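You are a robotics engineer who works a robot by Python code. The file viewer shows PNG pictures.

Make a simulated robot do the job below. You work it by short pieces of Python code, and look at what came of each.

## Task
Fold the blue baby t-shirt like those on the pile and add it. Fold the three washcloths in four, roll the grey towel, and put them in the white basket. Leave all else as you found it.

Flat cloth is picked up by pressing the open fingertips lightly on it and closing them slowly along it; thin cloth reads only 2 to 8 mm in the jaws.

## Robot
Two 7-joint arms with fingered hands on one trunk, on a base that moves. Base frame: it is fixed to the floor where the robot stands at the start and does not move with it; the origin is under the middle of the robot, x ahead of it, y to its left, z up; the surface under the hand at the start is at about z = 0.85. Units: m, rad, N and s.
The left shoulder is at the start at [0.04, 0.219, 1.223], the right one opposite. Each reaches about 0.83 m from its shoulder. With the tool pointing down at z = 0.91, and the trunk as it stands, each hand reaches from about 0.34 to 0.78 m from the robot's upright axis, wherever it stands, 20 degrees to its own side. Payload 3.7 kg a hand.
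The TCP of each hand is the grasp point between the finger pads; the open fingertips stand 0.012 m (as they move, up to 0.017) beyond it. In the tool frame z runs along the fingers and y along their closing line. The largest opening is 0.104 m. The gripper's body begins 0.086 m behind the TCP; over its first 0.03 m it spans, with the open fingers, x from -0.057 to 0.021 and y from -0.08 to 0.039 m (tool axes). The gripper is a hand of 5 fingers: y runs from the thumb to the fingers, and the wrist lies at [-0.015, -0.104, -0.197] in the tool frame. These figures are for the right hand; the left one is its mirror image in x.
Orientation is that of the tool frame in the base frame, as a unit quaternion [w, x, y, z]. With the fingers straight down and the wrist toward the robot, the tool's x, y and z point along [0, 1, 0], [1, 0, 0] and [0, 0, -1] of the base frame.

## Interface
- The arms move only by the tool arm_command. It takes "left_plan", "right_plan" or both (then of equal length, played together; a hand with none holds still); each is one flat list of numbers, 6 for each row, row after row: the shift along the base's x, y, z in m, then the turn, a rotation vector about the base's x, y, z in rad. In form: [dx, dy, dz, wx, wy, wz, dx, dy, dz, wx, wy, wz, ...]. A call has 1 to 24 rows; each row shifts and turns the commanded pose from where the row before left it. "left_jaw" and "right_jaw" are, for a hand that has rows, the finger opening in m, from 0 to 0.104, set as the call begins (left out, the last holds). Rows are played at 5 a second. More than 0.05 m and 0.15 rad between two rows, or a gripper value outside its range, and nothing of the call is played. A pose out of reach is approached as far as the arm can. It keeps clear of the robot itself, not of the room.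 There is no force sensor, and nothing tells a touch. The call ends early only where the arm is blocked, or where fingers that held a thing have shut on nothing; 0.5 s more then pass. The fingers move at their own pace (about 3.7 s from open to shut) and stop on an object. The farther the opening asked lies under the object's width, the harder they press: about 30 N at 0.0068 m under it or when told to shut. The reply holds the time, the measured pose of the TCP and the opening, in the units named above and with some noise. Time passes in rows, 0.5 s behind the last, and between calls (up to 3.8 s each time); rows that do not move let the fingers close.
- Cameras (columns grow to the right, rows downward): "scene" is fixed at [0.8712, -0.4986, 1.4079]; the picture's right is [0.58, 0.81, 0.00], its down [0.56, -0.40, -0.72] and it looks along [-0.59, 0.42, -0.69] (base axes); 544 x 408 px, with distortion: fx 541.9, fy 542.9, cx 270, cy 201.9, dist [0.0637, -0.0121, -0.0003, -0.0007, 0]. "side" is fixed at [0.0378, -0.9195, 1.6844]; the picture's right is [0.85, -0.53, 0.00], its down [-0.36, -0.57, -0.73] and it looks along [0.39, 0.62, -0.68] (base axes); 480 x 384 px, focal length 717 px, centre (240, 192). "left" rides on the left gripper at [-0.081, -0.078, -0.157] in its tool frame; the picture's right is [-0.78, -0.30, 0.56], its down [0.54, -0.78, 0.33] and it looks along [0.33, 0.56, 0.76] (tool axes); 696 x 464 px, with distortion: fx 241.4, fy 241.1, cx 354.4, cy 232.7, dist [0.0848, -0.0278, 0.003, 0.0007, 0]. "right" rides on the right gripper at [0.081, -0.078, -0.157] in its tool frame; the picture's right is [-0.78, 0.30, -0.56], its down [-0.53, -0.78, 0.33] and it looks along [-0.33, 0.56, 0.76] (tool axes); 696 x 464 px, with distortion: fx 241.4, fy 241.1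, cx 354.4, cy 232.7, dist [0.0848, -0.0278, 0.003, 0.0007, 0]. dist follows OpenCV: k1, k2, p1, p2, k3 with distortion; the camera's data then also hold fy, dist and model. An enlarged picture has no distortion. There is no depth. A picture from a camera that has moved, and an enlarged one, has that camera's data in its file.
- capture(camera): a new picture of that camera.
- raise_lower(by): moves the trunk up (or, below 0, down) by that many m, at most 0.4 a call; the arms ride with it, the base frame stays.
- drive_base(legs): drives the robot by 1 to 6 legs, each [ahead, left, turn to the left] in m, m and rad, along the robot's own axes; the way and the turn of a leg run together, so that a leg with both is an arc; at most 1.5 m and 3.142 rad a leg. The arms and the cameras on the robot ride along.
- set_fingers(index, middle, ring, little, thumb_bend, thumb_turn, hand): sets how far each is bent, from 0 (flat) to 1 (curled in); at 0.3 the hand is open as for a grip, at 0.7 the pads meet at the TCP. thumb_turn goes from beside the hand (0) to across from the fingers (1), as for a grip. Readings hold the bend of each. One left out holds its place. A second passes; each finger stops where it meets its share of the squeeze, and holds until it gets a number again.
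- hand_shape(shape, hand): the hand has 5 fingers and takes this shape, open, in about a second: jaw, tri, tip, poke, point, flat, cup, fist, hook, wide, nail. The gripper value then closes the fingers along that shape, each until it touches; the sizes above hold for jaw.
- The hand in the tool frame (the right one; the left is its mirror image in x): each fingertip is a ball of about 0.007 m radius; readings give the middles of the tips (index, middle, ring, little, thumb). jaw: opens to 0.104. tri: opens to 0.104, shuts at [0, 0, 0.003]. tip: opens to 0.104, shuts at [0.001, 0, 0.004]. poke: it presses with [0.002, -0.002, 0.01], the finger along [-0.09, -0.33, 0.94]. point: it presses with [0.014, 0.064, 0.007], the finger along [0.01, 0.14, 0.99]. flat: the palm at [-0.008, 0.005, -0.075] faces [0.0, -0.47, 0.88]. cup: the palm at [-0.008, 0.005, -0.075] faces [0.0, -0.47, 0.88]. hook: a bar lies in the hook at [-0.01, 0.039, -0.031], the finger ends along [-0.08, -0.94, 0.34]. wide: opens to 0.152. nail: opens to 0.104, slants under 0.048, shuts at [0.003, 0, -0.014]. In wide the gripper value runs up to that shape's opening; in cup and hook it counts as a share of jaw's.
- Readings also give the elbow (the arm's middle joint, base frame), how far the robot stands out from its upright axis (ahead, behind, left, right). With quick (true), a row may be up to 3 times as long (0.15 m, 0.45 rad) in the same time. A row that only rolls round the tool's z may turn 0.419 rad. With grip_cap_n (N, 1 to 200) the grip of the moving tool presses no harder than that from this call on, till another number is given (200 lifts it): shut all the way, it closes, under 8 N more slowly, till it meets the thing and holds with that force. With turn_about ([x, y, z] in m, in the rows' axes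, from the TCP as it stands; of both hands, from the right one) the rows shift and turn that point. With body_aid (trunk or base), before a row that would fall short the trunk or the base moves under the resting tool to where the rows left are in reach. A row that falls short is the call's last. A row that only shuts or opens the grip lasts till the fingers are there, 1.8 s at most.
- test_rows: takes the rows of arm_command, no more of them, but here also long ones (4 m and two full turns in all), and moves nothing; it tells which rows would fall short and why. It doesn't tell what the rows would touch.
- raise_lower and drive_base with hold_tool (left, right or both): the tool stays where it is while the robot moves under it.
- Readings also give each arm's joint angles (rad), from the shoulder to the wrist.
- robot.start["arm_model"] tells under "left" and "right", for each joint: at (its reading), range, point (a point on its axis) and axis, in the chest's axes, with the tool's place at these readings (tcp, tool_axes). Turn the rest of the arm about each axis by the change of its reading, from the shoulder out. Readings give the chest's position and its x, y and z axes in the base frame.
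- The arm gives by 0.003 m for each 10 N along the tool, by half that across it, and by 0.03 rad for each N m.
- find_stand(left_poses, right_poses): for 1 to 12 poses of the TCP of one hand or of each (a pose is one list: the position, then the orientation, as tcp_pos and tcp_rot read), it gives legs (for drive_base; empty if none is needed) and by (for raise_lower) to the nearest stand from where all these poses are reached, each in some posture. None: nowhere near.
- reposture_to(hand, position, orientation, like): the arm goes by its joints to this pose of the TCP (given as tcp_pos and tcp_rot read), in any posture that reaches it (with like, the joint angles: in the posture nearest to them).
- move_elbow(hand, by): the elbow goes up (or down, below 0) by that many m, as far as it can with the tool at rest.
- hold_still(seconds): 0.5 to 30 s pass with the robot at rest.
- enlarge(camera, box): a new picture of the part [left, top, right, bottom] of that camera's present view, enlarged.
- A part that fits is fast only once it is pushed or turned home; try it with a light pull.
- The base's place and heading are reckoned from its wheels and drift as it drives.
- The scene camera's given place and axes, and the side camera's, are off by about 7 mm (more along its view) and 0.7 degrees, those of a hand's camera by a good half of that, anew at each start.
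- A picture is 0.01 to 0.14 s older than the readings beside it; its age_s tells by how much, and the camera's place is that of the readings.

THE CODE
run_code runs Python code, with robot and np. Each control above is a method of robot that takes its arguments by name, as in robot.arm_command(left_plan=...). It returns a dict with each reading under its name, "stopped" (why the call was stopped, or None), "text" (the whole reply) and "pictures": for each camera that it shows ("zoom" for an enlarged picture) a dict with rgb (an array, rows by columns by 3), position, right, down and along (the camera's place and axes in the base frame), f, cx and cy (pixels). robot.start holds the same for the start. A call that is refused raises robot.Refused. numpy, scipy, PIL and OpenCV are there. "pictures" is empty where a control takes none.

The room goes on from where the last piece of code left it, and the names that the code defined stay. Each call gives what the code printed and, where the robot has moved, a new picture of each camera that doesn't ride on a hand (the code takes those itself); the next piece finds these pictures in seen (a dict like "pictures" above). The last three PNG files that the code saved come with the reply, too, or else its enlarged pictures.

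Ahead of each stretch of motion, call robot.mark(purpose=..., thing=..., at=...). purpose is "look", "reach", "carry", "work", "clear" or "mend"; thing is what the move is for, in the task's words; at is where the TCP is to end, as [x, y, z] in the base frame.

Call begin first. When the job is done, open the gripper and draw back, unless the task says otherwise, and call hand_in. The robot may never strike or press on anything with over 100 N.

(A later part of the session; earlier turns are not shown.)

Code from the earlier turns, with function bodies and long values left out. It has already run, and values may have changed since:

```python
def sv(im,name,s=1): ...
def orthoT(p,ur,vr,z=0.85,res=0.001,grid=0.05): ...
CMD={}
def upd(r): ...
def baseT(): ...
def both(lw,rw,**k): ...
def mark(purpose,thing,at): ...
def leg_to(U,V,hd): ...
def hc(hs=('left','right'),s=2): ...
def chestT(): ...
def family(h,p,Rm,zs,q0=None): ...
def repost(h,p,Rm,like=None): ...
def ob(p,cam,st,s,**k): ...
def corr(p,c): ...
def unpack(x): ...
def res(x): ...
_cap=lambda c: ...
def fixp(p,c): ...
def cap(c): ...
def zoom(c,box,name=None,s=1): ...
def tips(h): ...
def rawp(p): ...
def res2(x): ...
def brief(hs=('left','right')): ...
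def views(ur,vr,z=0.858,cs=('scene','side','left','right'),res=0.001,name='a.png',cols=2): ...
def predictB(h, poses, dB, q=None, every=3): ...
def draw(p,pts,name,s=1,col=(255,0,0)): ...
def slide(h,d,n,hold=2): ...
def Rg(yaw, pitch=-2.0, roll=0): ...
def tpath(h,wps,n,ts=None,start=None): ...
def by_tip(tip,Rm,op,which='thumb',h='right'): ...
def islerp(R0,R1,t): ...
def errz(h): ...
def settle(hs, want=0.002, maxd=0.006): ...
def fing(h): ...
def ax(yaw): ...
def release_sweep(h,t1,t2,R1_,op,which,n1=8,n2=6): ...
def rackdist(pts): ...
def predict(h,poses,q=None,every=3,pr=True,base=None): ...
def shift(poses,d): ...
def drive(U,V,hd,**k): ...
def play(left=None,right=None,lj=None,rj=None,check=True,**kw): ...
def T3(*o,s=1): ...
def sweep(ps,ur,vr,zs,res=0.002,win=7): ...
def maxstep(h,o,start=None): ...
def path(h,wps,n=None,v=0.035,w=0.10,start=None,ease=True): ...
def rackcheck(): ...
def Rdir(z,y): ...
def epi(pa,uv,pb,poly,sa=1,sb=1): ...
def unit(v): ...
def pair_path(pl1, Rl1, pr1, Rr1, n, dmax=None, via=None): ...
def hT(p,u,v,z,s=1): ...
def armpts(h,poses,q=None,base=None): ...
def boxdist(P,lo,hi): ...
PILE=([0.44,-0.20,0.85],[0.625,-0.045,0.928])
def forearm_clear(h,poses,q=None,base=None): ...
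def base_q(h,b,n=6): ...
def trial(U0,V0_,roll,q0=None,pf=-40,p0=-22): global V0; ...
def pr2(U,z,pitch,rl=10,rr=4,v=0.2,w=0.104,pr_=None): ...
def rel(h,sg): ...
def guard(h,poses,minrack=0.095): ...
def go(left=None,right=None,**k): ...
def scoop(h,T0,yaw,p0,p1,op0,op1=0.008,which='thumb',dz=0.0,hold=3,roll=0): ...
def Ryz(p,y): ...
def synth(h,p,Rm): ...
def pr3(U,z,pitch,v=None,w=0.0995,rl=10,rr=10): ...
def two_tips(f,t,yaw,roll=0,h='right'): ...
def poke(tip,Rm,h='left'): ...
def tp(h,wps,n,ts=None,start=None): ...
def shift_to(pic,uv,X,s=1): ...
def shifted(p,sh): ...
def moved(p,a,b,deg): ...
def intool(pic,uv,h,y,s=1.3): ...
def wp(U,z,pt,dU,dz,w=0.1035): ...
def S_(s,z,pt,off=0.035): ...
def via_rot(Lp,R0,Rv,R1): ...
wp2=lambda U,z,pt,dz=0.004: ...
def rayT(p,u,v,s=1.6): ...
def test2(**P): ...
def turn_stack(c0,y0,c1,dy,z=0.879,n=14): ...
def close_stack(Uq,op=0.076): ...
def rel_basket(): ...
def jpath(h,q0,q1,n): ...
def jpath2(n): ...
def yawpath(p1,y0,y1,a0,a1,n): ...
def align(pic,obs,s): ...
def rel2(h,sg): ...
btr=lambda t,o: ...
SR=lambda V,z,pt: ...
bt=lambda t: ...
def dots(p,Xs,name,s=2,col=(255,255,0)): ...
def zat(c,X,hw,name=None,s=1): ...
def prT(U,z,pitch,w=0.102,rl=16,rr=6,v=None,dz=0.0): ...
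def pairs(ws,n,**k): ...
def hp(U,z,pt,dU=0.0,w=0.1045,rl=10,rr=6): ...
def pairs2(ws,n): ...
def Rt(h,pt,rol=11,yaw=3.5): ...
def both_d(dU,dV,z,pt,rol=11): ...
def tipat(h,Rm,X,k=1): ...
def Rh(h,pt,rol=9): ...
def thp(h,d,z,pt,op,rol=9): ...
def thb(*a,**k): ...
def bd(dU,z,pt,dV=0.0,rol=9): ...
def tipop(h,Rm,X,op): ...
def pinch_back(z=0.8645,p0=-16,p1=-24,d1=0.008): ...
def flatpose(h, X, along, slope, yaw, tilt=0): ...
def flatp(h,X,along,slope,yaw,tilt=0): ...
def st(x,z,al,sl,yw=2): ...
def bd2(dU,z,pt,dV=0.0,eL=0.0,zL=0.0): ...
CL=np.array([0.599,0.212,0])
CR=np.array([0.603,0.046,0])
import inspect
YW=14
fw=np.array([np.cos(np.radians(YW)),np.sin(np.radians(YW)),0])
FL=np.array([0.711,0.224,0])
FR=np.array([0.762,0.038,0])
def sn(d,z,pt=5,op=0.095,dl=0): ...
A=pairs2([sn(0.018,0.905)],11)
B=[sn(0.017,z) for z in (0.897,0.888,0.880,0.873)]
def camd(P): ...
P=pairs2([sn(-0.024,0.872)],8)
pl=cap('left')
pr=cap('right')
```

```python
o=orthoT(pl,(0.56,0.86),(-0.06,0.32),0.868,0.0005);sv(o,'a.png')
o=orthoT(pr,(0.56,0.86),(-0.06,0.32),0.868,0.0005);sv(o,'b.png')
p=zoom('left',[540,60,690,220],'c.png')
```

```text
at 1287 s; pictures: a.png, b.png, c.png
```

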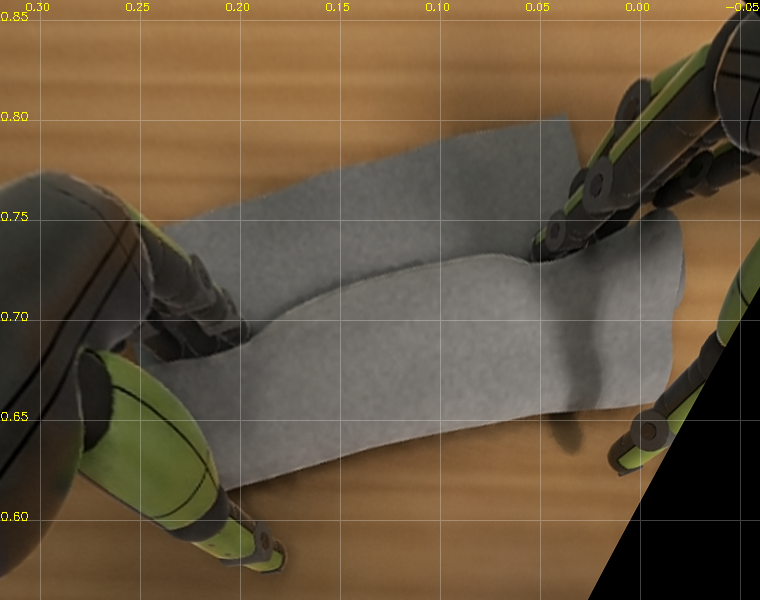

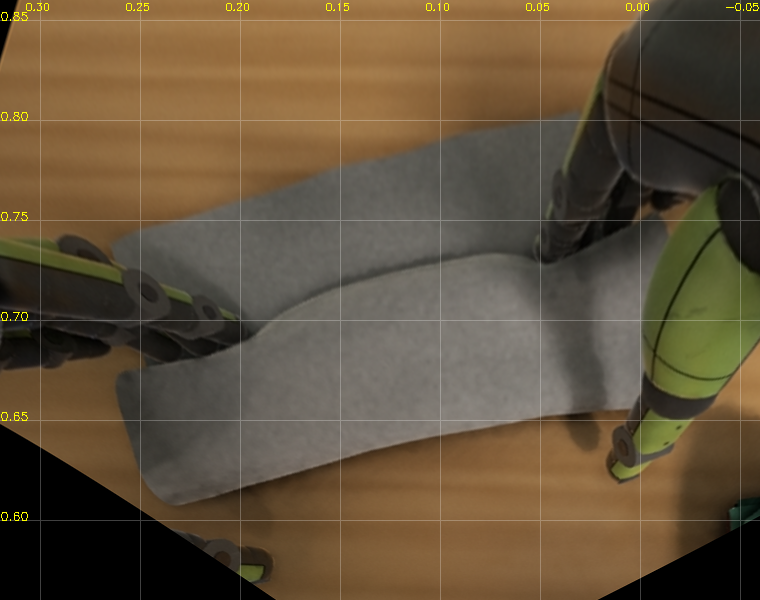

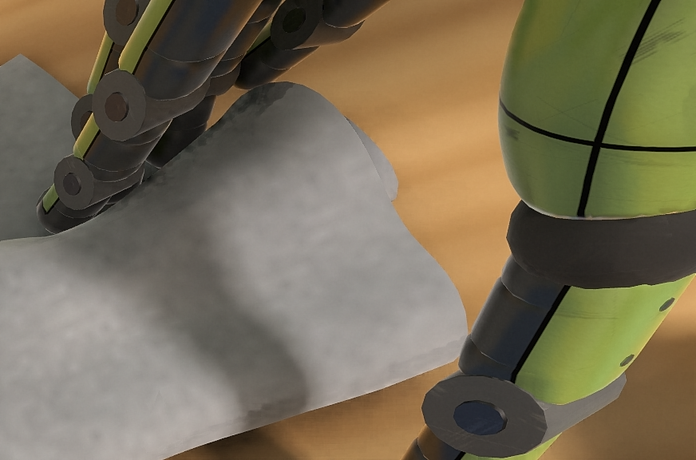

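```python
P=pairs2([sn(-0.019,0.867,9),sn(-0.019,0.862,10)],4)
print(test2(**P))
mark('work','grey towel',P['right'][-1][0])
go(**P)
brief()
pl=cap('left');pr=cap('right');sv(pl['rgb'],'a.png');sv(pr['rgb'],'b.png')
p=zoom('scene',[0,290,230,408],'c.png')
```

```text
every row is in reach
left rack 0.172 pile 0.317 board 0.230 end elb [0.36 0.43 1.15] q [ 1.04  1.15 -1.41  1.97  0.84 -1.    1.31]
right rack 0.609 pile 0.155 board 0.230 end elb [ 0.54 -0.31  1.13] q [ 1.27  0.15 -1.62  1.4   0.92 -1.05  1.25]
left cmd [0.6439, 0.197, 0.8776] err [-0.5 -1.   1.9] rot [ 0.1 -0.2 -0.1] open 0.093 tipz [0.8688, 0.8645, 0.8641, 0.8795, 0.8865] [0.34, 0.34, 0.34, 0.33, 0.35, 0.98]
right cmd [0.6901, 0.0303, 0.8776] err [-0.2 -2.2  2.5] rot [-0.1 -0.7 -0. ] open 0.0945 tipz [0.8684, 0.8652, 0.8661, 0.8791, 0.8868] [0.34, 0.34, 0.34, 0.34, 0.34, 0.98]
at 1289 s; pictures: scene, side, a.png, b.png, c.png
```

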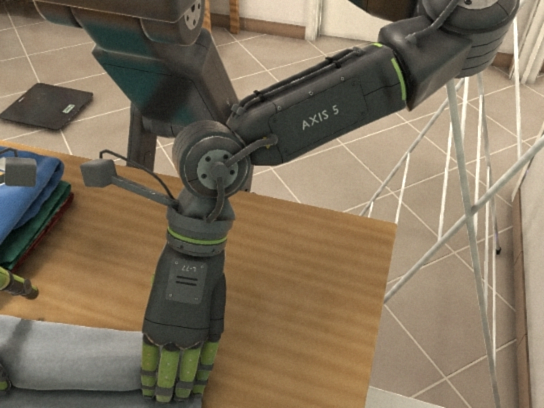

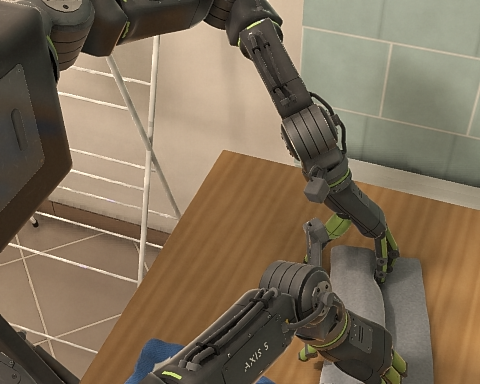

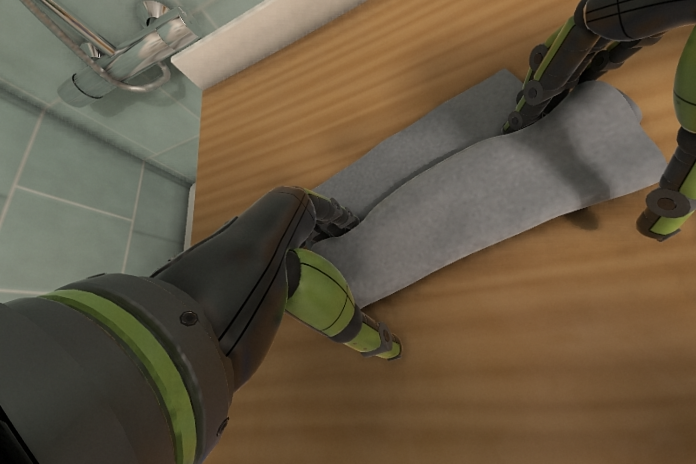

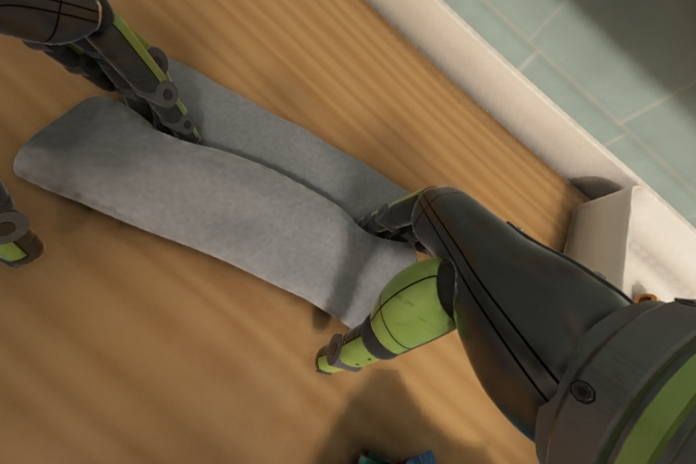

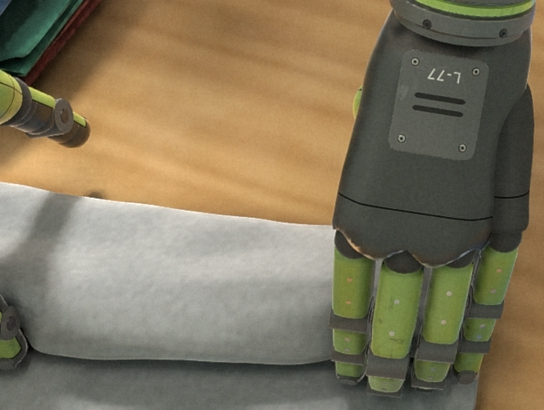

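```python
r=upd(robot.set_fingers(index=0.55,hand='right'))
r=upd(robot.set_fingers(index=0.55,hand='left'))
brief()
pl=cap('left');pr=cap('right')
o=orthoT(pl,(0.56,0.86),(-0.06,0.32),0.868,0.0005);sv(o,'a.png')
o=orthoT(pr,(0.56,0.86),(-0.06,0.32),0.868,0.0005);sv(o,'b.png')
p=zoom('scene',[0,290,230,408],'c.png')
```

```text
left cmd [0.6439, 0.197, 0.8776] err [-0.4 -1.1  1.9] rot [ 0.2 -0.4 -0.1] open 0.0675 tipz [0.8715, 0.8647, 0.8642, 0.8796, 0.8863] [0.55, 0.34, 0.33, 0.33, 0.35, 0.98]
right cmd [0.6901, 0.0303, 0.8776] err [-0.1 -2.2  2.4] rot [-0.1 -0.8 -0. ] open 0.0681 tipz [0.8733, 0.8652, 0.8661, 0.8791, 0.8866] [0.55, 0.34, 0.34, 0.34, 0.34, 0.98]
at 1291 s; pictures: scene, side, a.png, b.png, c.png
```

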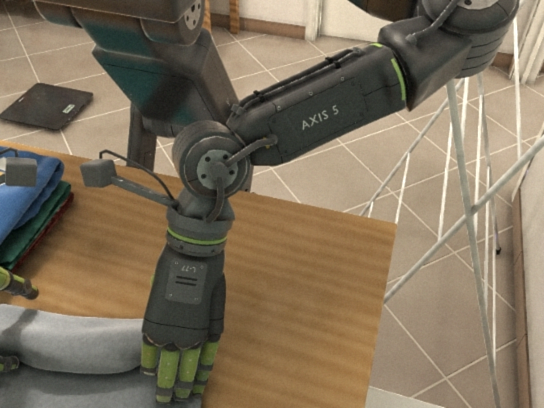

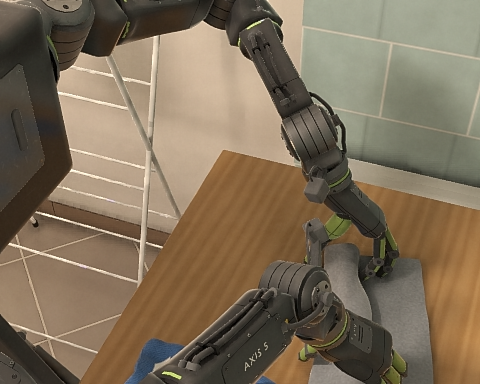

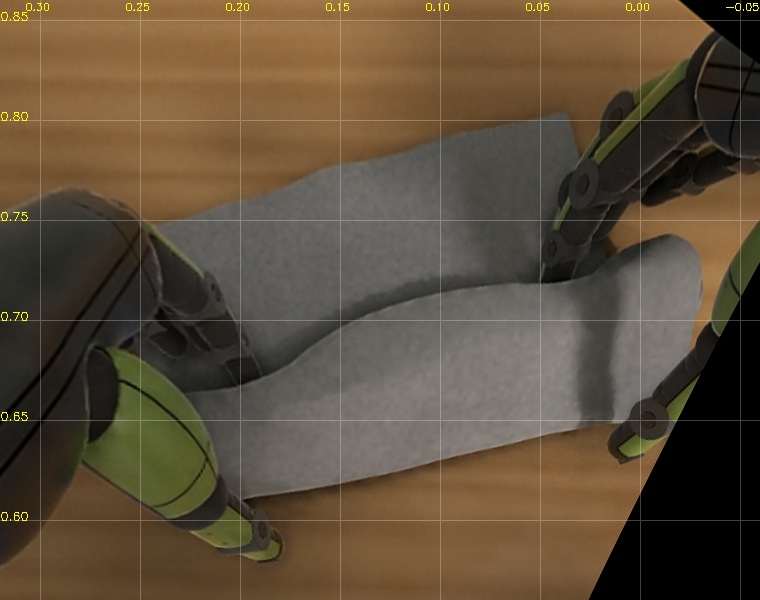

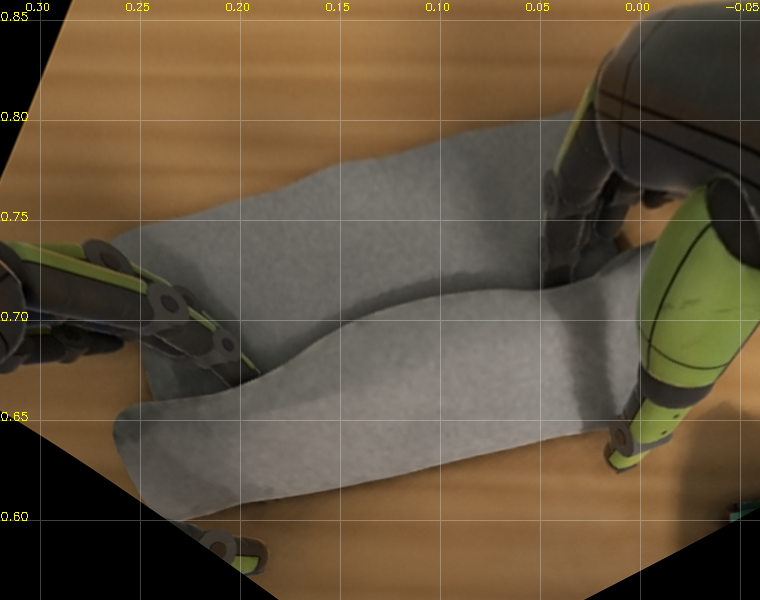

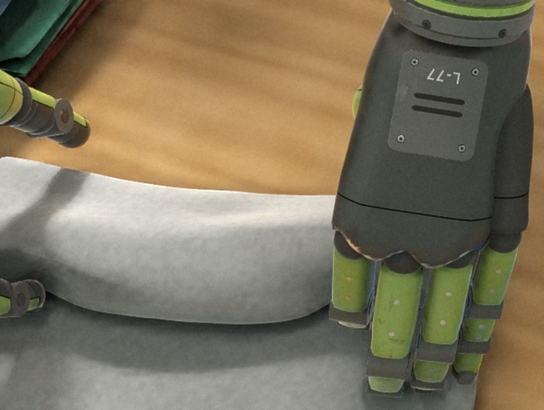

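```python
def xsec(p,uv,O,fw_):
    # the ray through pixel, in the (forward, z) plane of the roll
    a=hT(p,*uv,0.86);b=hT(p,*uv,0.90)
    ax=np.array([-fw_[1],fw_[0],0])
    return 'd@0.86 %.3f d@0.90 %.3f  s %.3f %.3f'%((a-O)@fw_,(b-O)@fw_,(a-O)@ax,(b-O)@ax)
O=np.array([0.625,0.12,0])
print('scene front',xsec(p,(190,320),O,fw));print('scene back',xsec(p,(190,190),O,fw))
ps=zoom('side',[310,235,400,325],'a.png')
sv(pl['rgb'],'b.png');sv(pr['rgb'],'c.png')
```

```text
scene front d@0.86 0.060 d@0.90 0.081  s -0.032 -0.016
scene back d@0.86 -0.010 d@0.90 0.017  s -0.053 -0.036
at 1291 s; pictures: a.png, b.png, c.png
```

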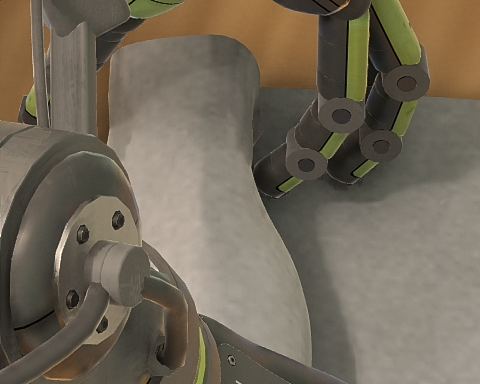

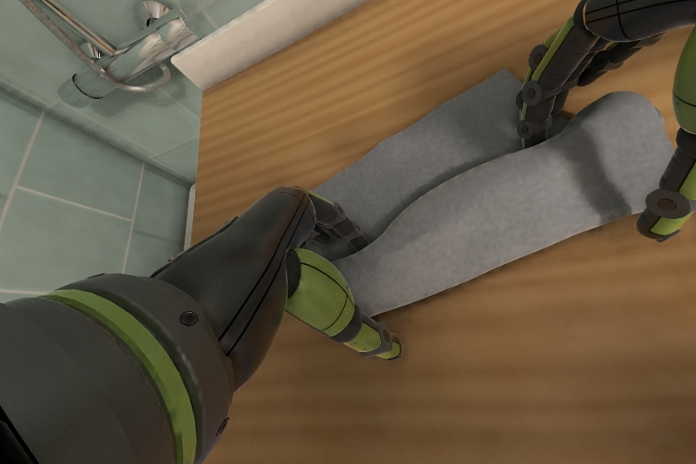

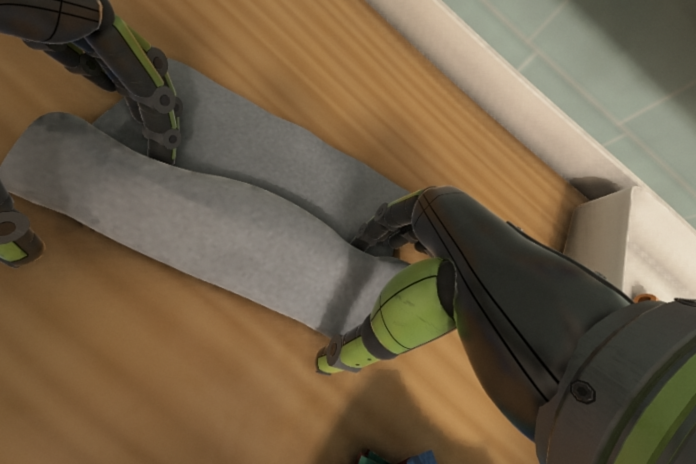

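```python
r=upd(robot.set_fingers(index=0.67,hand='right'))
r=upd(robot.set_fingers(index=0.61,hand='left'))
pl=cap('left');pr=cap('right')
sv(pl['rgb'],'a.png');ps=zoom('side',[300,235,450,384],'b.png')
p=zoom('scene',[0,290,230,408],'c.png')
```

```text
at 1293 s; pictures: scene, side, a.png, b.png, c.png
```

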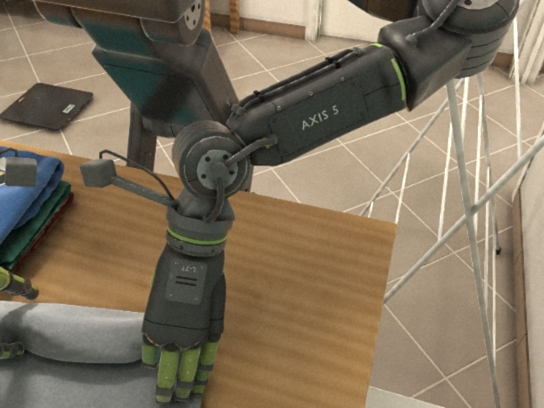

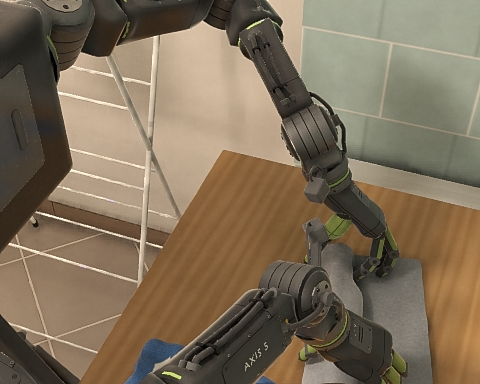

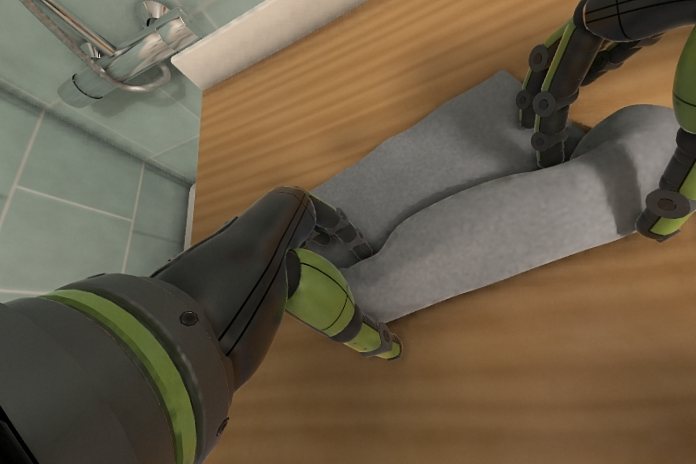

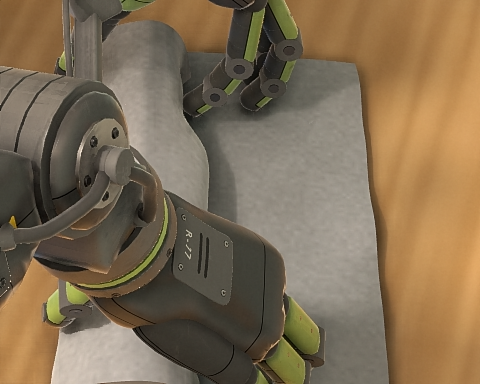

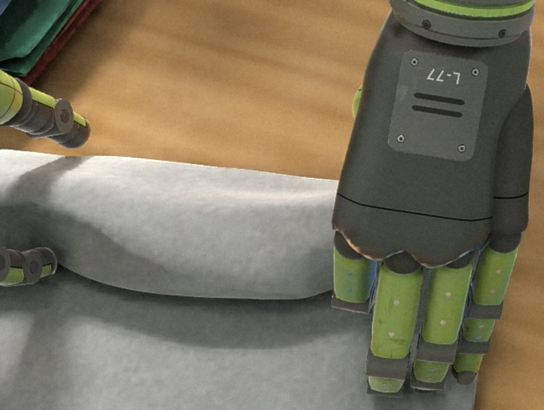

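```python
W=[sn(-0.019,0.866,10)]*3+[sn(-0.018,0.868,10),sn(-0.017,0.872,10),sn(-0.016,0.88,9),sn(-0.018,0.892,7),sn(-0.022,0.905,4),sn(-0.028,0.918,1),sn(-0.035,0.925,-2)]
P=dict(left=[w[0] for w in W],right=[w[1] for w in W])
mark('clear','grey towel',P['right'][-1][0])
go(**P,lj=0.095,rj=0.095)
brief()
pl=cap('left');pr=cap('right')
o=orthoT(pl,(0.56,0.86),(-0.06,0.32),0.868,0.0005);sv(o,'a.png')
ps=zoom('side',[290,310,390,384],'b.png')
p=zoom('scene',[0,270,250,408],'c.png')
```

```text
left rack 0.158 pile 0.321 board 0.234 end elb [0.33 0.45 1.17] q [ 1.05  1.26 -1.41  2.23  0.58 -1.05  1.51]
right rack 0.609 pile 0.159 board 0.234 end elb [ 0.54 -0.34  1.14] q [ 1.3   0.25 -1.62  1.71  0.66 -1.14  1.48]
left cmd [0.6264, 0.1927, 0.9293] err [-0.3 -0.3 -0.5] rot [ 0.1 -0.  -0. ] open 0.093 tipz [0.9281, 0.9246, 0.9244, 0.94, 0.9245] [0.34, 0.34, 0.33, 0.33, 0.35, 0.98]
right cmd [0.6726, 0.0259, 0.9293] err [-0.1 -2.  -0.9] rot [-0.  -0.3 -0. ] open 0.0951 tipz [0.928, 0.9235, 0.9253, 0.9383, 0.9238] [0.33, 0.33, 0.33, 0.34, 0.34, 0.98]
at 1295 s; pictures: scene, side, a.png, b.png, c.png
```

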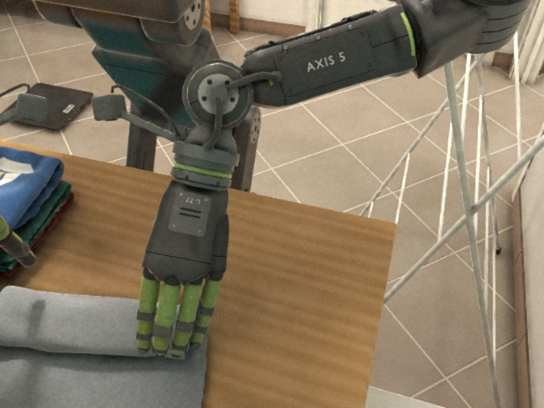

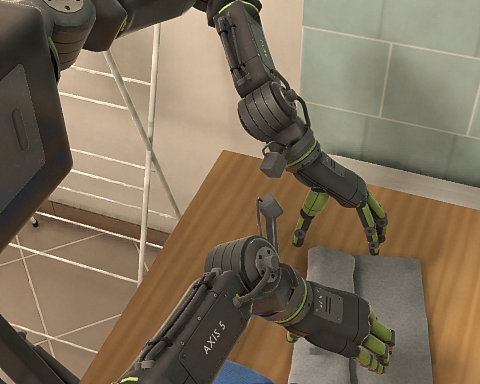

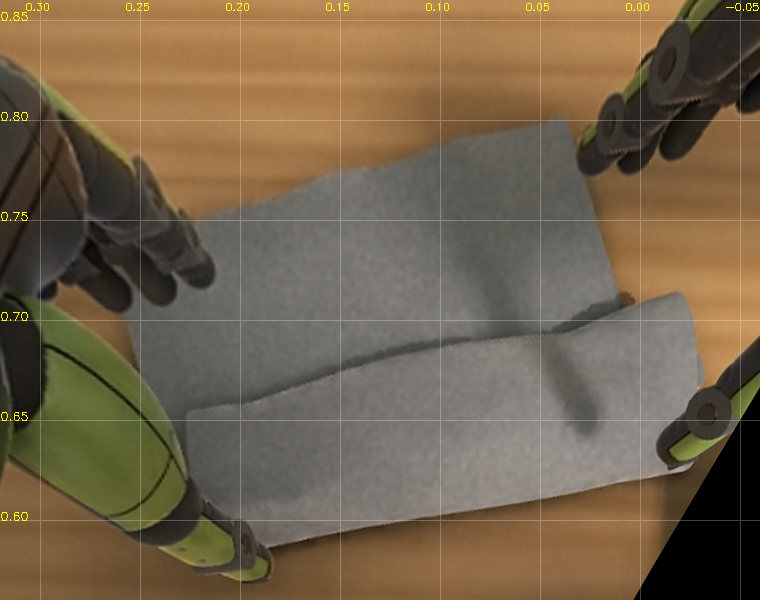

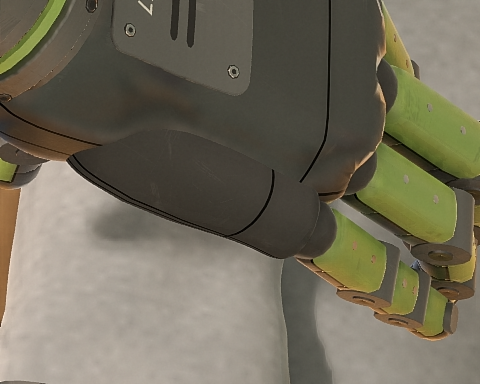

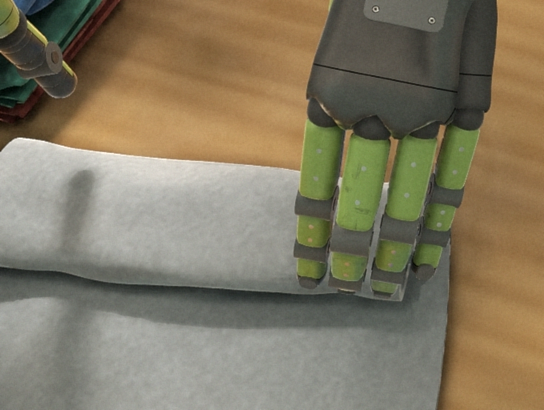

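```python
o=orthoT(pl,(0.54,0.84),(-0.08,0.30),0.863,0.0005);sv(o,'a.png')
o=orthoT(pr,(0.54,0.84),(-0.08,0.30),0.863,0.0005);sv(o,'b.png')
psn=cap('scene');o=orthoT(psn,(0.54,0.84),(-0.08,0.30),0.865,0.0005);sv(o,'c.png')
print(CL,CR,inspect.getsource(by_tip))
```

```text
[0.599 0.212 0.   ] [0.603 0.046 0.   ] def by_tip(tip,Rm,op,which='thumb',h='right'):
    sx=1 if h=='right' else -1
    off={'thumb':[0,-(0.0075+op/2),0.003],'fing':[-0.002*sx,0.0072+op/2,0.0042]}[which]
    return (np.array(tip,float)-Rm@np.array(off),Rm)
at 1295 s; pictures: a.png, b.png, c.png
```

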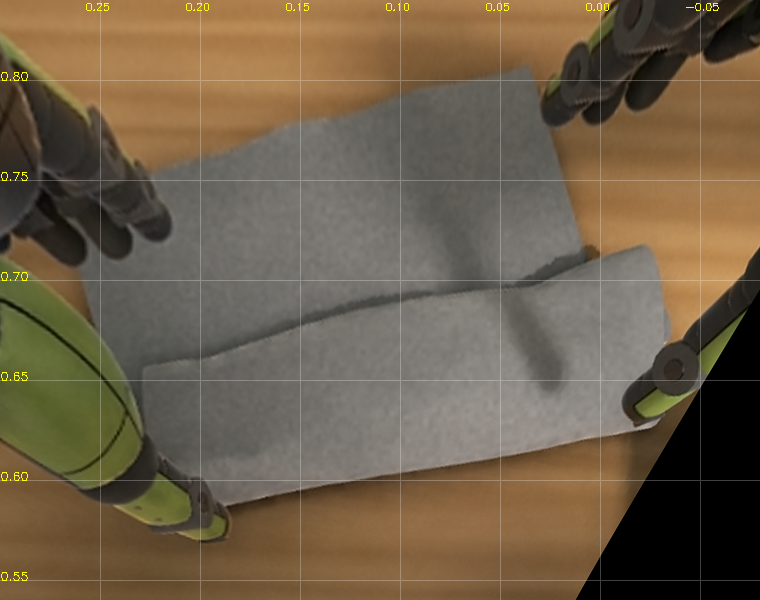

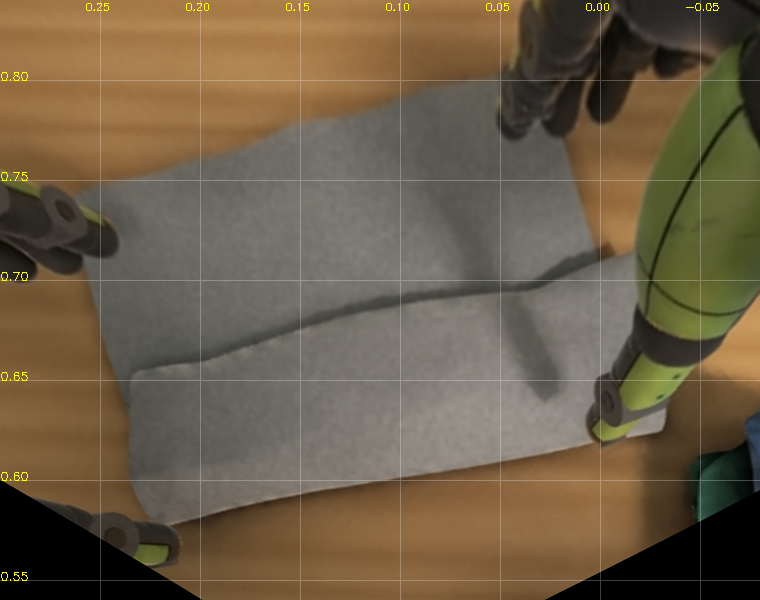

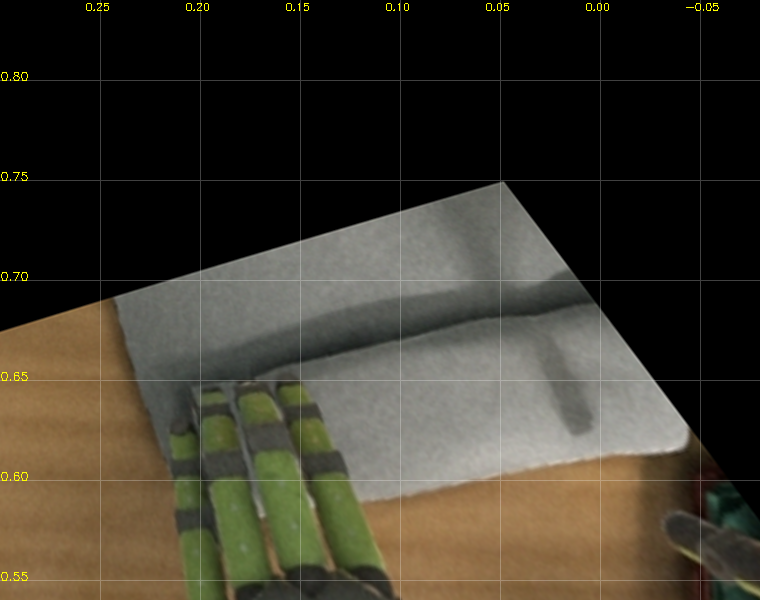

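```python
YW=10;fw=np.array([np.cos(np.radians(YW)),np.sin(np.radians(YW)),0])
CL=np.array([0.585,0.190,0]);CR=np.array([0.616,0.026,0])
print(PILE)
def handpts(h,pose):
    p,Rm=pose;sx=1 if h=='right' else -1
    pts=[[x*sx,y,z] for x in(-0.058,0.024) for y,z in[(0.04,-0.02),(0.045,-0.06),(0.0,-0.06),(0.03,-0.11),(-0.03,-0.09),(-0.06,-0.125)]]
    return p+np.array(pts)@Rm.T
def pileclr(h,poses): return min(boxdist(handpts(h,q),[0.44,-0.21,0.85],[0.625,-0.045,0.925]).min() for q in poses)
A=pairs2([thb(-0.016,0.915,-12,0.06),thb(-0.014,0.893,-21,0.036)],9)
B=[thb(-0.013,z,-21,0.036) for z in (0.884,0.875,0.869,0.865)]
P=dict(left=A['left']+[b[0] for b in B],right=A['right']+[b[1] for b in B])
print(test2(**P),camd(P),pileclr('right',P['right']))
guard('left',P['left']);guard('right',P['right'])
print(handpts('right',P['right'][-1]).round(3))
```

```text
([0.44, -0.2, 0.85], [0.625, -0.045, 0.928])
every row is in reach 0.0549542202337597 0.0034476325655744267
left rack 0.144 pile 0.270 board 0.166 end elb [0.3  0.45 1.14] q [ 0.72  1.27 -1.53  2.29 -0.31 -1.06  1.9 ]
right rack 0.545 pile 0.091 board 0.166 end elb [ 0.52 -0.33  1.09] q [ 1.13  0.19 -1.86  1.86 -0.   -1.39  1.87]
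[[ 0.669 -0.026  0.901]
 [ 0.661 -0.034  0.94 ]
 [ 0.62  -0.042  0.924]
 [ 0.631 -0.047  0.981]
 [ 0.582 -0.053  0.941]
 [ 0.543 -0.065  0.962]
 [ 0.651  0.053  0.913]
 [ 0.642  0.045  0.952]
 [ 0.601  0.037  0.936]
 [ 0.612  0.031  0.993]
 [ 0.564  0.026  0.953]
 [ 0.525  0.014  0.974]]
at 1295 s; pictures: scene, side
```

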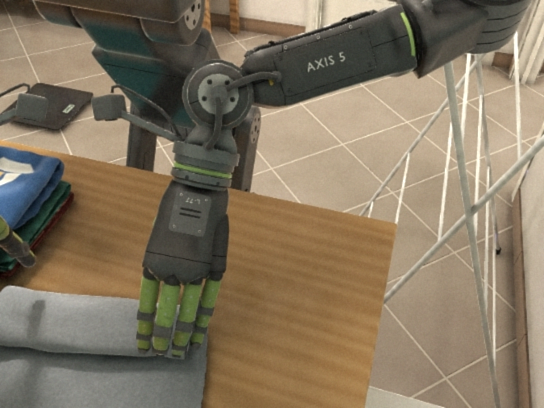

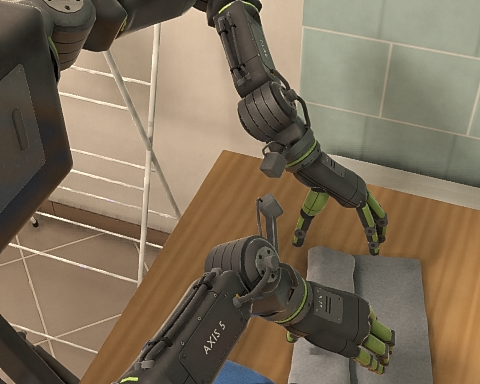

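```python
YW=3;fw=np.array([np.cos(np.radians(YW)),np.sin(np.radians(YW)),0])
CL=np.array([0.583,0.198,0]);CR=np.array([0.614,0.035,0])
A=pairs2([thb(-0.016,0.915,-12,0.06),thb(-0.014,0.893,-21,0.036)],9)
B=[thb(-0.013,z,-21,0.036) for z in (0.884,0.875,0.869,0.865)]
P=dict(left=A['left']+[b[0] for b in B],right=A['right']+[b[1] for b in B])
print(test2(**P),camd(P),pileclr('right',P['right']))
guard('left',P['left']);guard('right',P['right'])
print(handpts('right',P['right'][-1]).round(3)[:6])
```

```text
every row is in reach 0.05725469701714675 0.012519399587388597
left rack 0.133 pile 0.296 board 0.166 end elb [0.29 0.45 1.16] q [ 0.71  1.35 -1.52  2.26 -0.35 -0.85  1.88]
right rack 0.520 pile 0.095 board 0.166 end elb [ 0.52 -0.3   1.09] q [ 1.15  0.09 -1.88  1.81  0.04 -1.53  1.97]
[[ 0.66  -0.024  0.901]
 [ 0.651 -0.03   0.94 ]
 [ 0.609 -0.032  0.924]
 [ 0.62  -0.04   0.981]
 [ 0.571 -0.039  0.941]
 [ 0.531 -0.047  0.962]]
at 1295 s; pictures: scene, side
```

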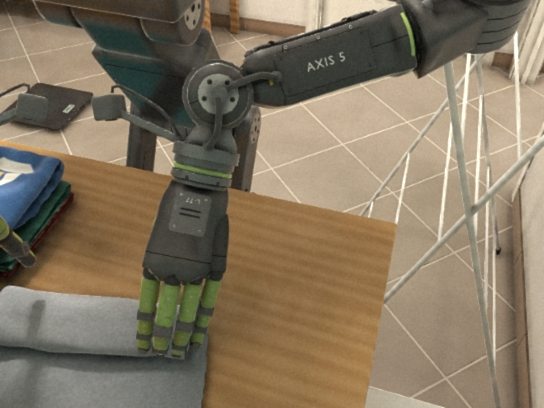

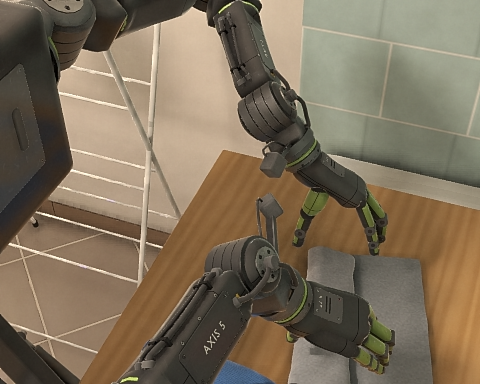

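```python
CL[1]=0.200
A=pairs2([thb(-0.016,0.915,-12,0.06),thb(-0.014,0.893,-21,0.036)],9)
B=[thb(-0.013,z,-21,0.036) for z in (0.884,0.875,0.869,0.865)]
P=dict(left=A['left']+[b[0] for b in B],right=A['right']+[b[1] for b in B])
mark('reach','grey towel',P['right'][-1][0])
go(**P,lj=0.036,rj=0.036)
brief()
pl=cap('left');pr=cap('right');sv(pl['rgb'],'a.png');sv(pr['rgb'],'b.png')
p=zoom('scene',[130,270,260,390],'c.png')
```

```text
left rack 0.132 pile 0.298 board 0.166 end elb [0.28 0.46 1.16] q [ 0.71  1.35 -1.52  2.26 -0.35 -0.84  1.89]
right rack 0.520 pile 0.095 board 0.166 end elb [ 0.52 -0.3   1.09] q [ 1.15  0.09 -1.88  1.81  0.04 -1.53  1.97]
left cmd [0.5927, 0.201, 0.8769] err [-0.8 -0.5  0.1] rot [0.1 0.  0. ] open 0.0354 tipz [0.8828, 0.8813, 0.8818, 0.8914, 0.8647] [0.56, 0.57, 0.56, 0.56, 0.56, 1.0]
right cmd [0.6238, 0.035, 0.8769] err [-1.5 -2.5  0.2] rot [-0.2 -0.1  0. ] open 0.0339 tipz [0.8835, 0.8809, 0.8821, 0.8926, 0.8648] [0.56, 0.56, 0.56, 0.56, 0.57, 1.0]
at 1298 s; pictures: scene, side, a.png, b.png, c.png
```

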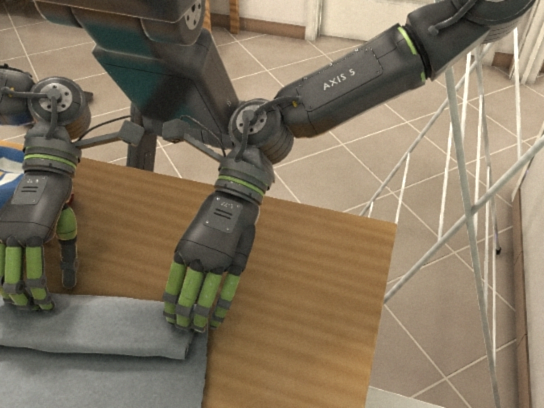

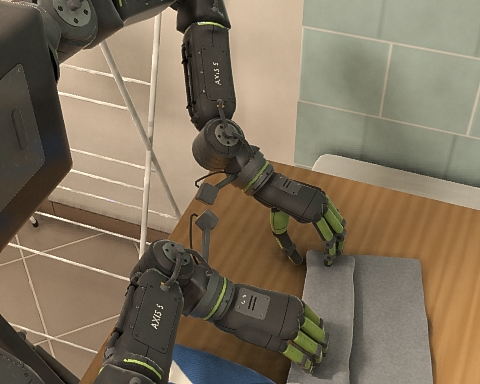

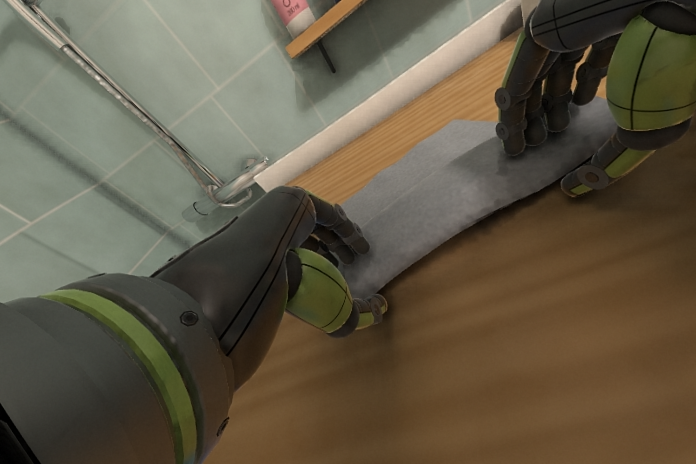

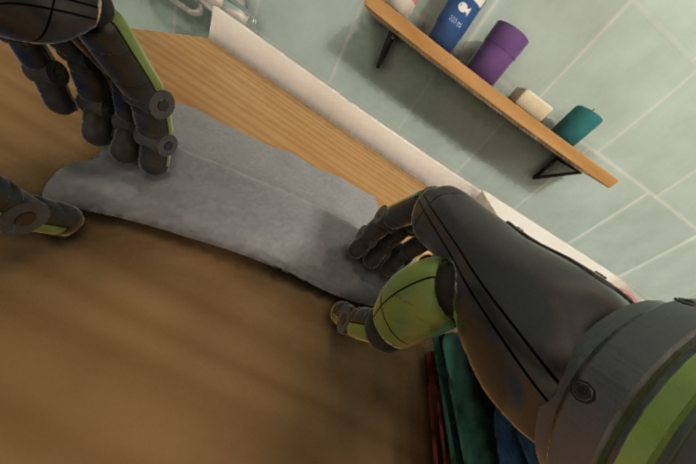

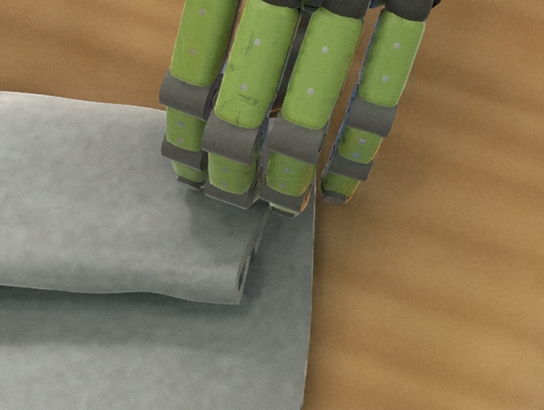

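```python
ops=np.linspace(0.036,0.006,7)[1:];ds=np.linspace(-0.012,0.012,7)[1:];pts=np.linspace(-21,-23,7)[1:];zs=np.linspace(0.865,0.8705,7)[1:]
W=[thb(d_,z_,p_,o_) for d_,z_,p_,o_ in zip(ds,zs,pts,ops)];W+=[W[-1]]*2
mark('work','grey towel',W[-1][1][0])
go(left=[w[0] for w in W],right=[w[1] for w in W],lj=0.0,rj=0.0)
brief()
pL0=CMD['left'][0].copy();pR0=CMD['right'][0].copy()
pl=zoom('left',[290,100,660,340],'a.png');pr=zoom('right',[30,120,420,360],'b.png')
p=zoom('side',[270,235,420,384],'c.png')
```

```text
left rack 0.136 pile 0.296 board 0.161 end elb [0.29 0.45 1.15] q [ 0.69  1.33 -1.48  2.23 -0.38 -0.84  1.9 ]
right rack 0.530 pile 0.090 board 0.161 end elb [ 0.52 -0.3   1.1 ] q [ 1.17  0.09 -1.91  1.78  0.02 -1.51  1.99]
left cmd [0.6035, 0.2015, 0.8773] err [-0.8 -0.7  0.5] rot [-0.   0.1 -0.1] open 0.0 tipz [0.8761, 0.8759, 0.8741, 0.8826, 0.8699] [0.7, 0.71, 0.72, 0.72, 0.69, 1.0]
right cmd [0.6345, 0.0356, 0.8773] err [-1.  -2.5 -0.4] rot [ 0.1  0.1 -0.1] open 0.0 tipz [0.8752, 0.8734, 0.8729, 0.8821, 0.8699] [0.69, 0.7, 0.72, 0.72, 0.7, 1.0]
at 1301 s; pictures: scene, side, a.png, b.png, c.png
```

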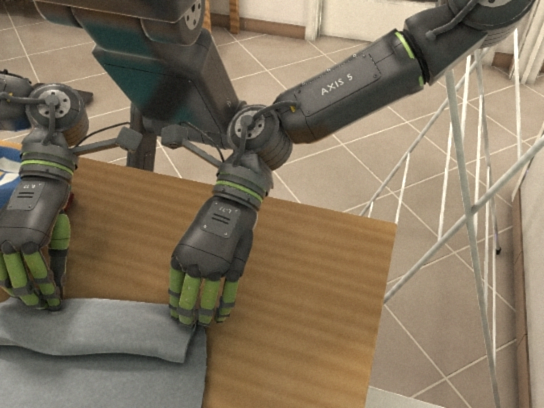

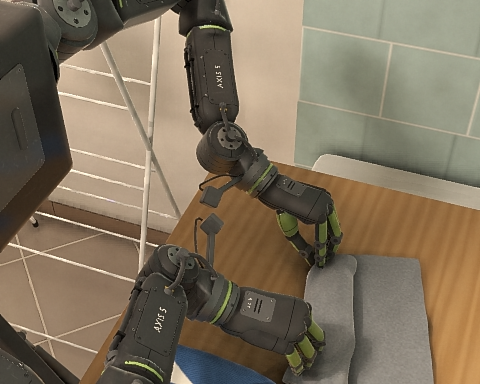

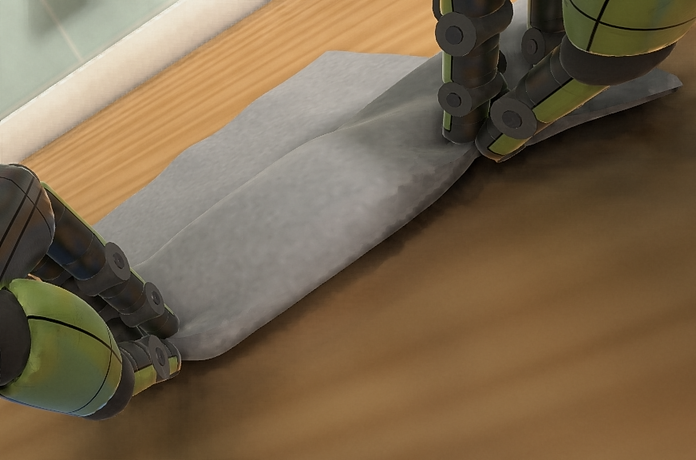

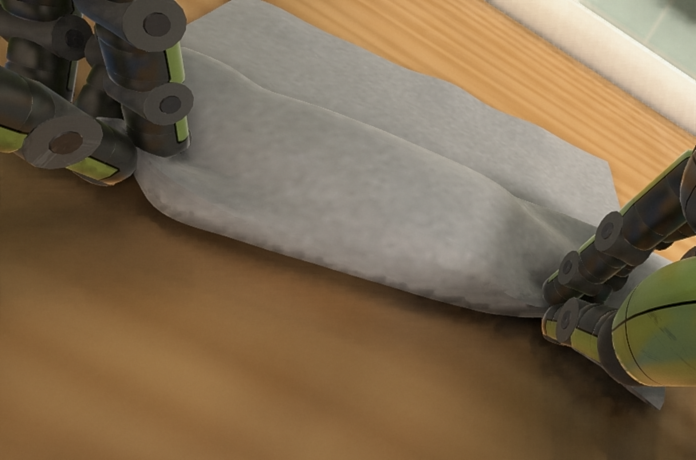

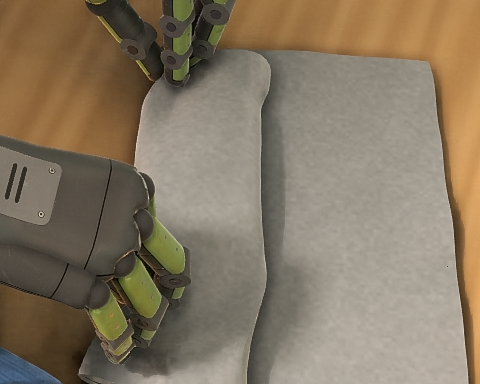

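```python
def pp(L,R,z,pt,yaw=3,rol=9): return (np.r_[L,z],Rg(yaw,pt,-rol)),(np.r_[R,z],Rg(yaw,pt,rol))
P=pairs2([pp([0.594,0.214],[0.612,0.048],0.890,-16),pp([0.570,0.228],[0.572,0.061],0.900,-6)],9)
print(test2(**P),camd(P),pileclr('right',P['right']))
mark('work','grey towel',P['right'][-1][0])
go(**P)
brief()
pl=cap('left');pr=cap('right')
o=orthoT(pl,(0.52,0.82),(-0.06,0.32),0.858,0.0005);sv(o,'a.png')
p=zoom('side',[230,220,400,384],'b.png')
p=zoom('scene',[0,240,280,408],'c.png')
```

```text
every row is in reach 0.055840489101058384 0.014981962726935335
left rack 0.120 pile 0.299 board 0.166 end elb [0.26 0.46 1.2 ] q [ 0.87  1.49 -1.46  2.31  0.34 -0.75  1.46]
right rack 0.487 pile 0.095 board 0.166 end elb [ 0.52 -0.27  1.1 ] q [ 1.17  0.03 -1.73  1.86  0.38 -1.6   1.89]
left cmd [0.57, 0.228, 0.9] err [-1.  -1.4  0.7] rot [ 0.1 -0.3 -0.1] open 0.0 tipz [0.8977, 0.8967, 0.8968, 0.9058, 0.897] [0.7, 0.71, 0.72, 0.72, 0.69, 1.0]
right cmd [0.572, 0.061, 0.9] err [-1.5 -2.2 -0.5] rot [-0.2 -0.3  0.3] open 0.0 tipz [0.8967, 0.8942, 0.8955, 0.9047, 0.8943] [0.69, 0.7, 0.72, 0.72, 0.7, 1.0]
at 1303 s; pictures: scene, side, a.png, b.png, c.png
```

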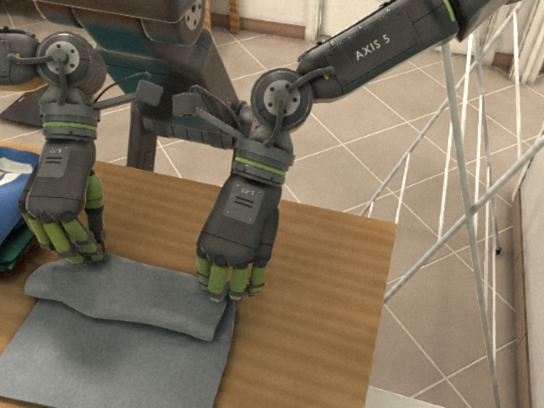

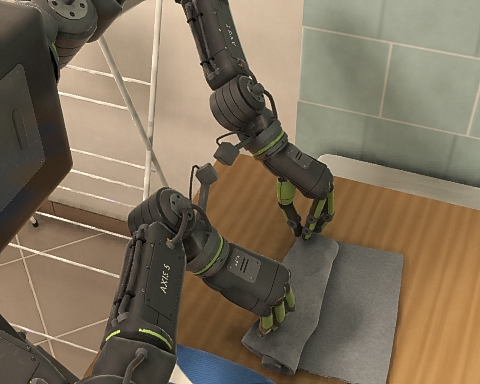

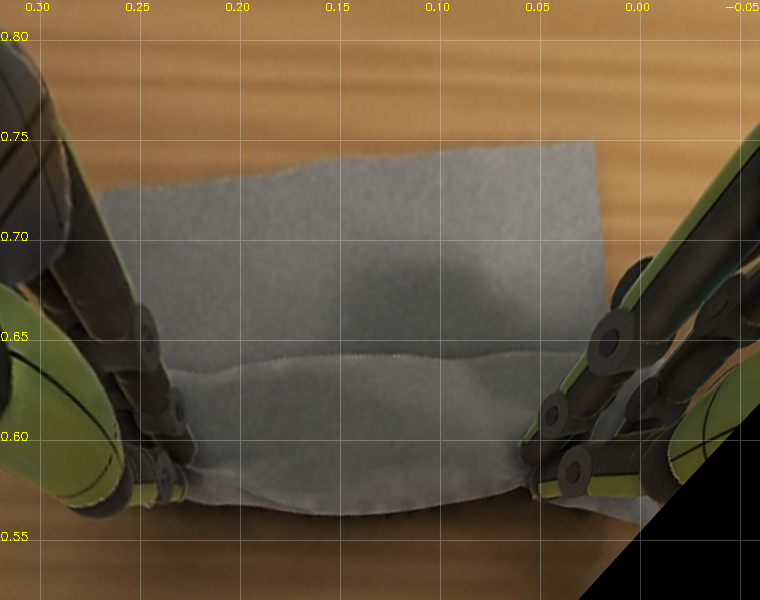

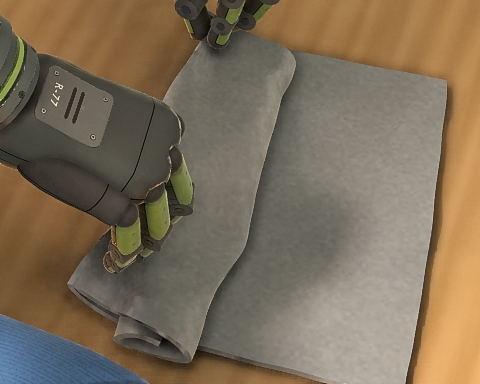

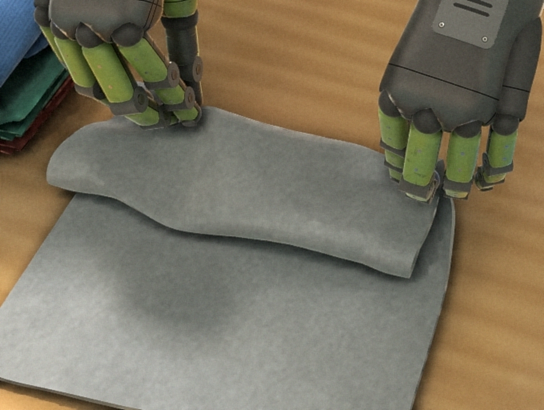

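```python
p=zoom('side',[236,325,310,384],'a.png',2)
p2=zoom('scene',[185,280,265,350],'b.png')
```

```text
at 1303 s; pictures: a.png, b.png
```

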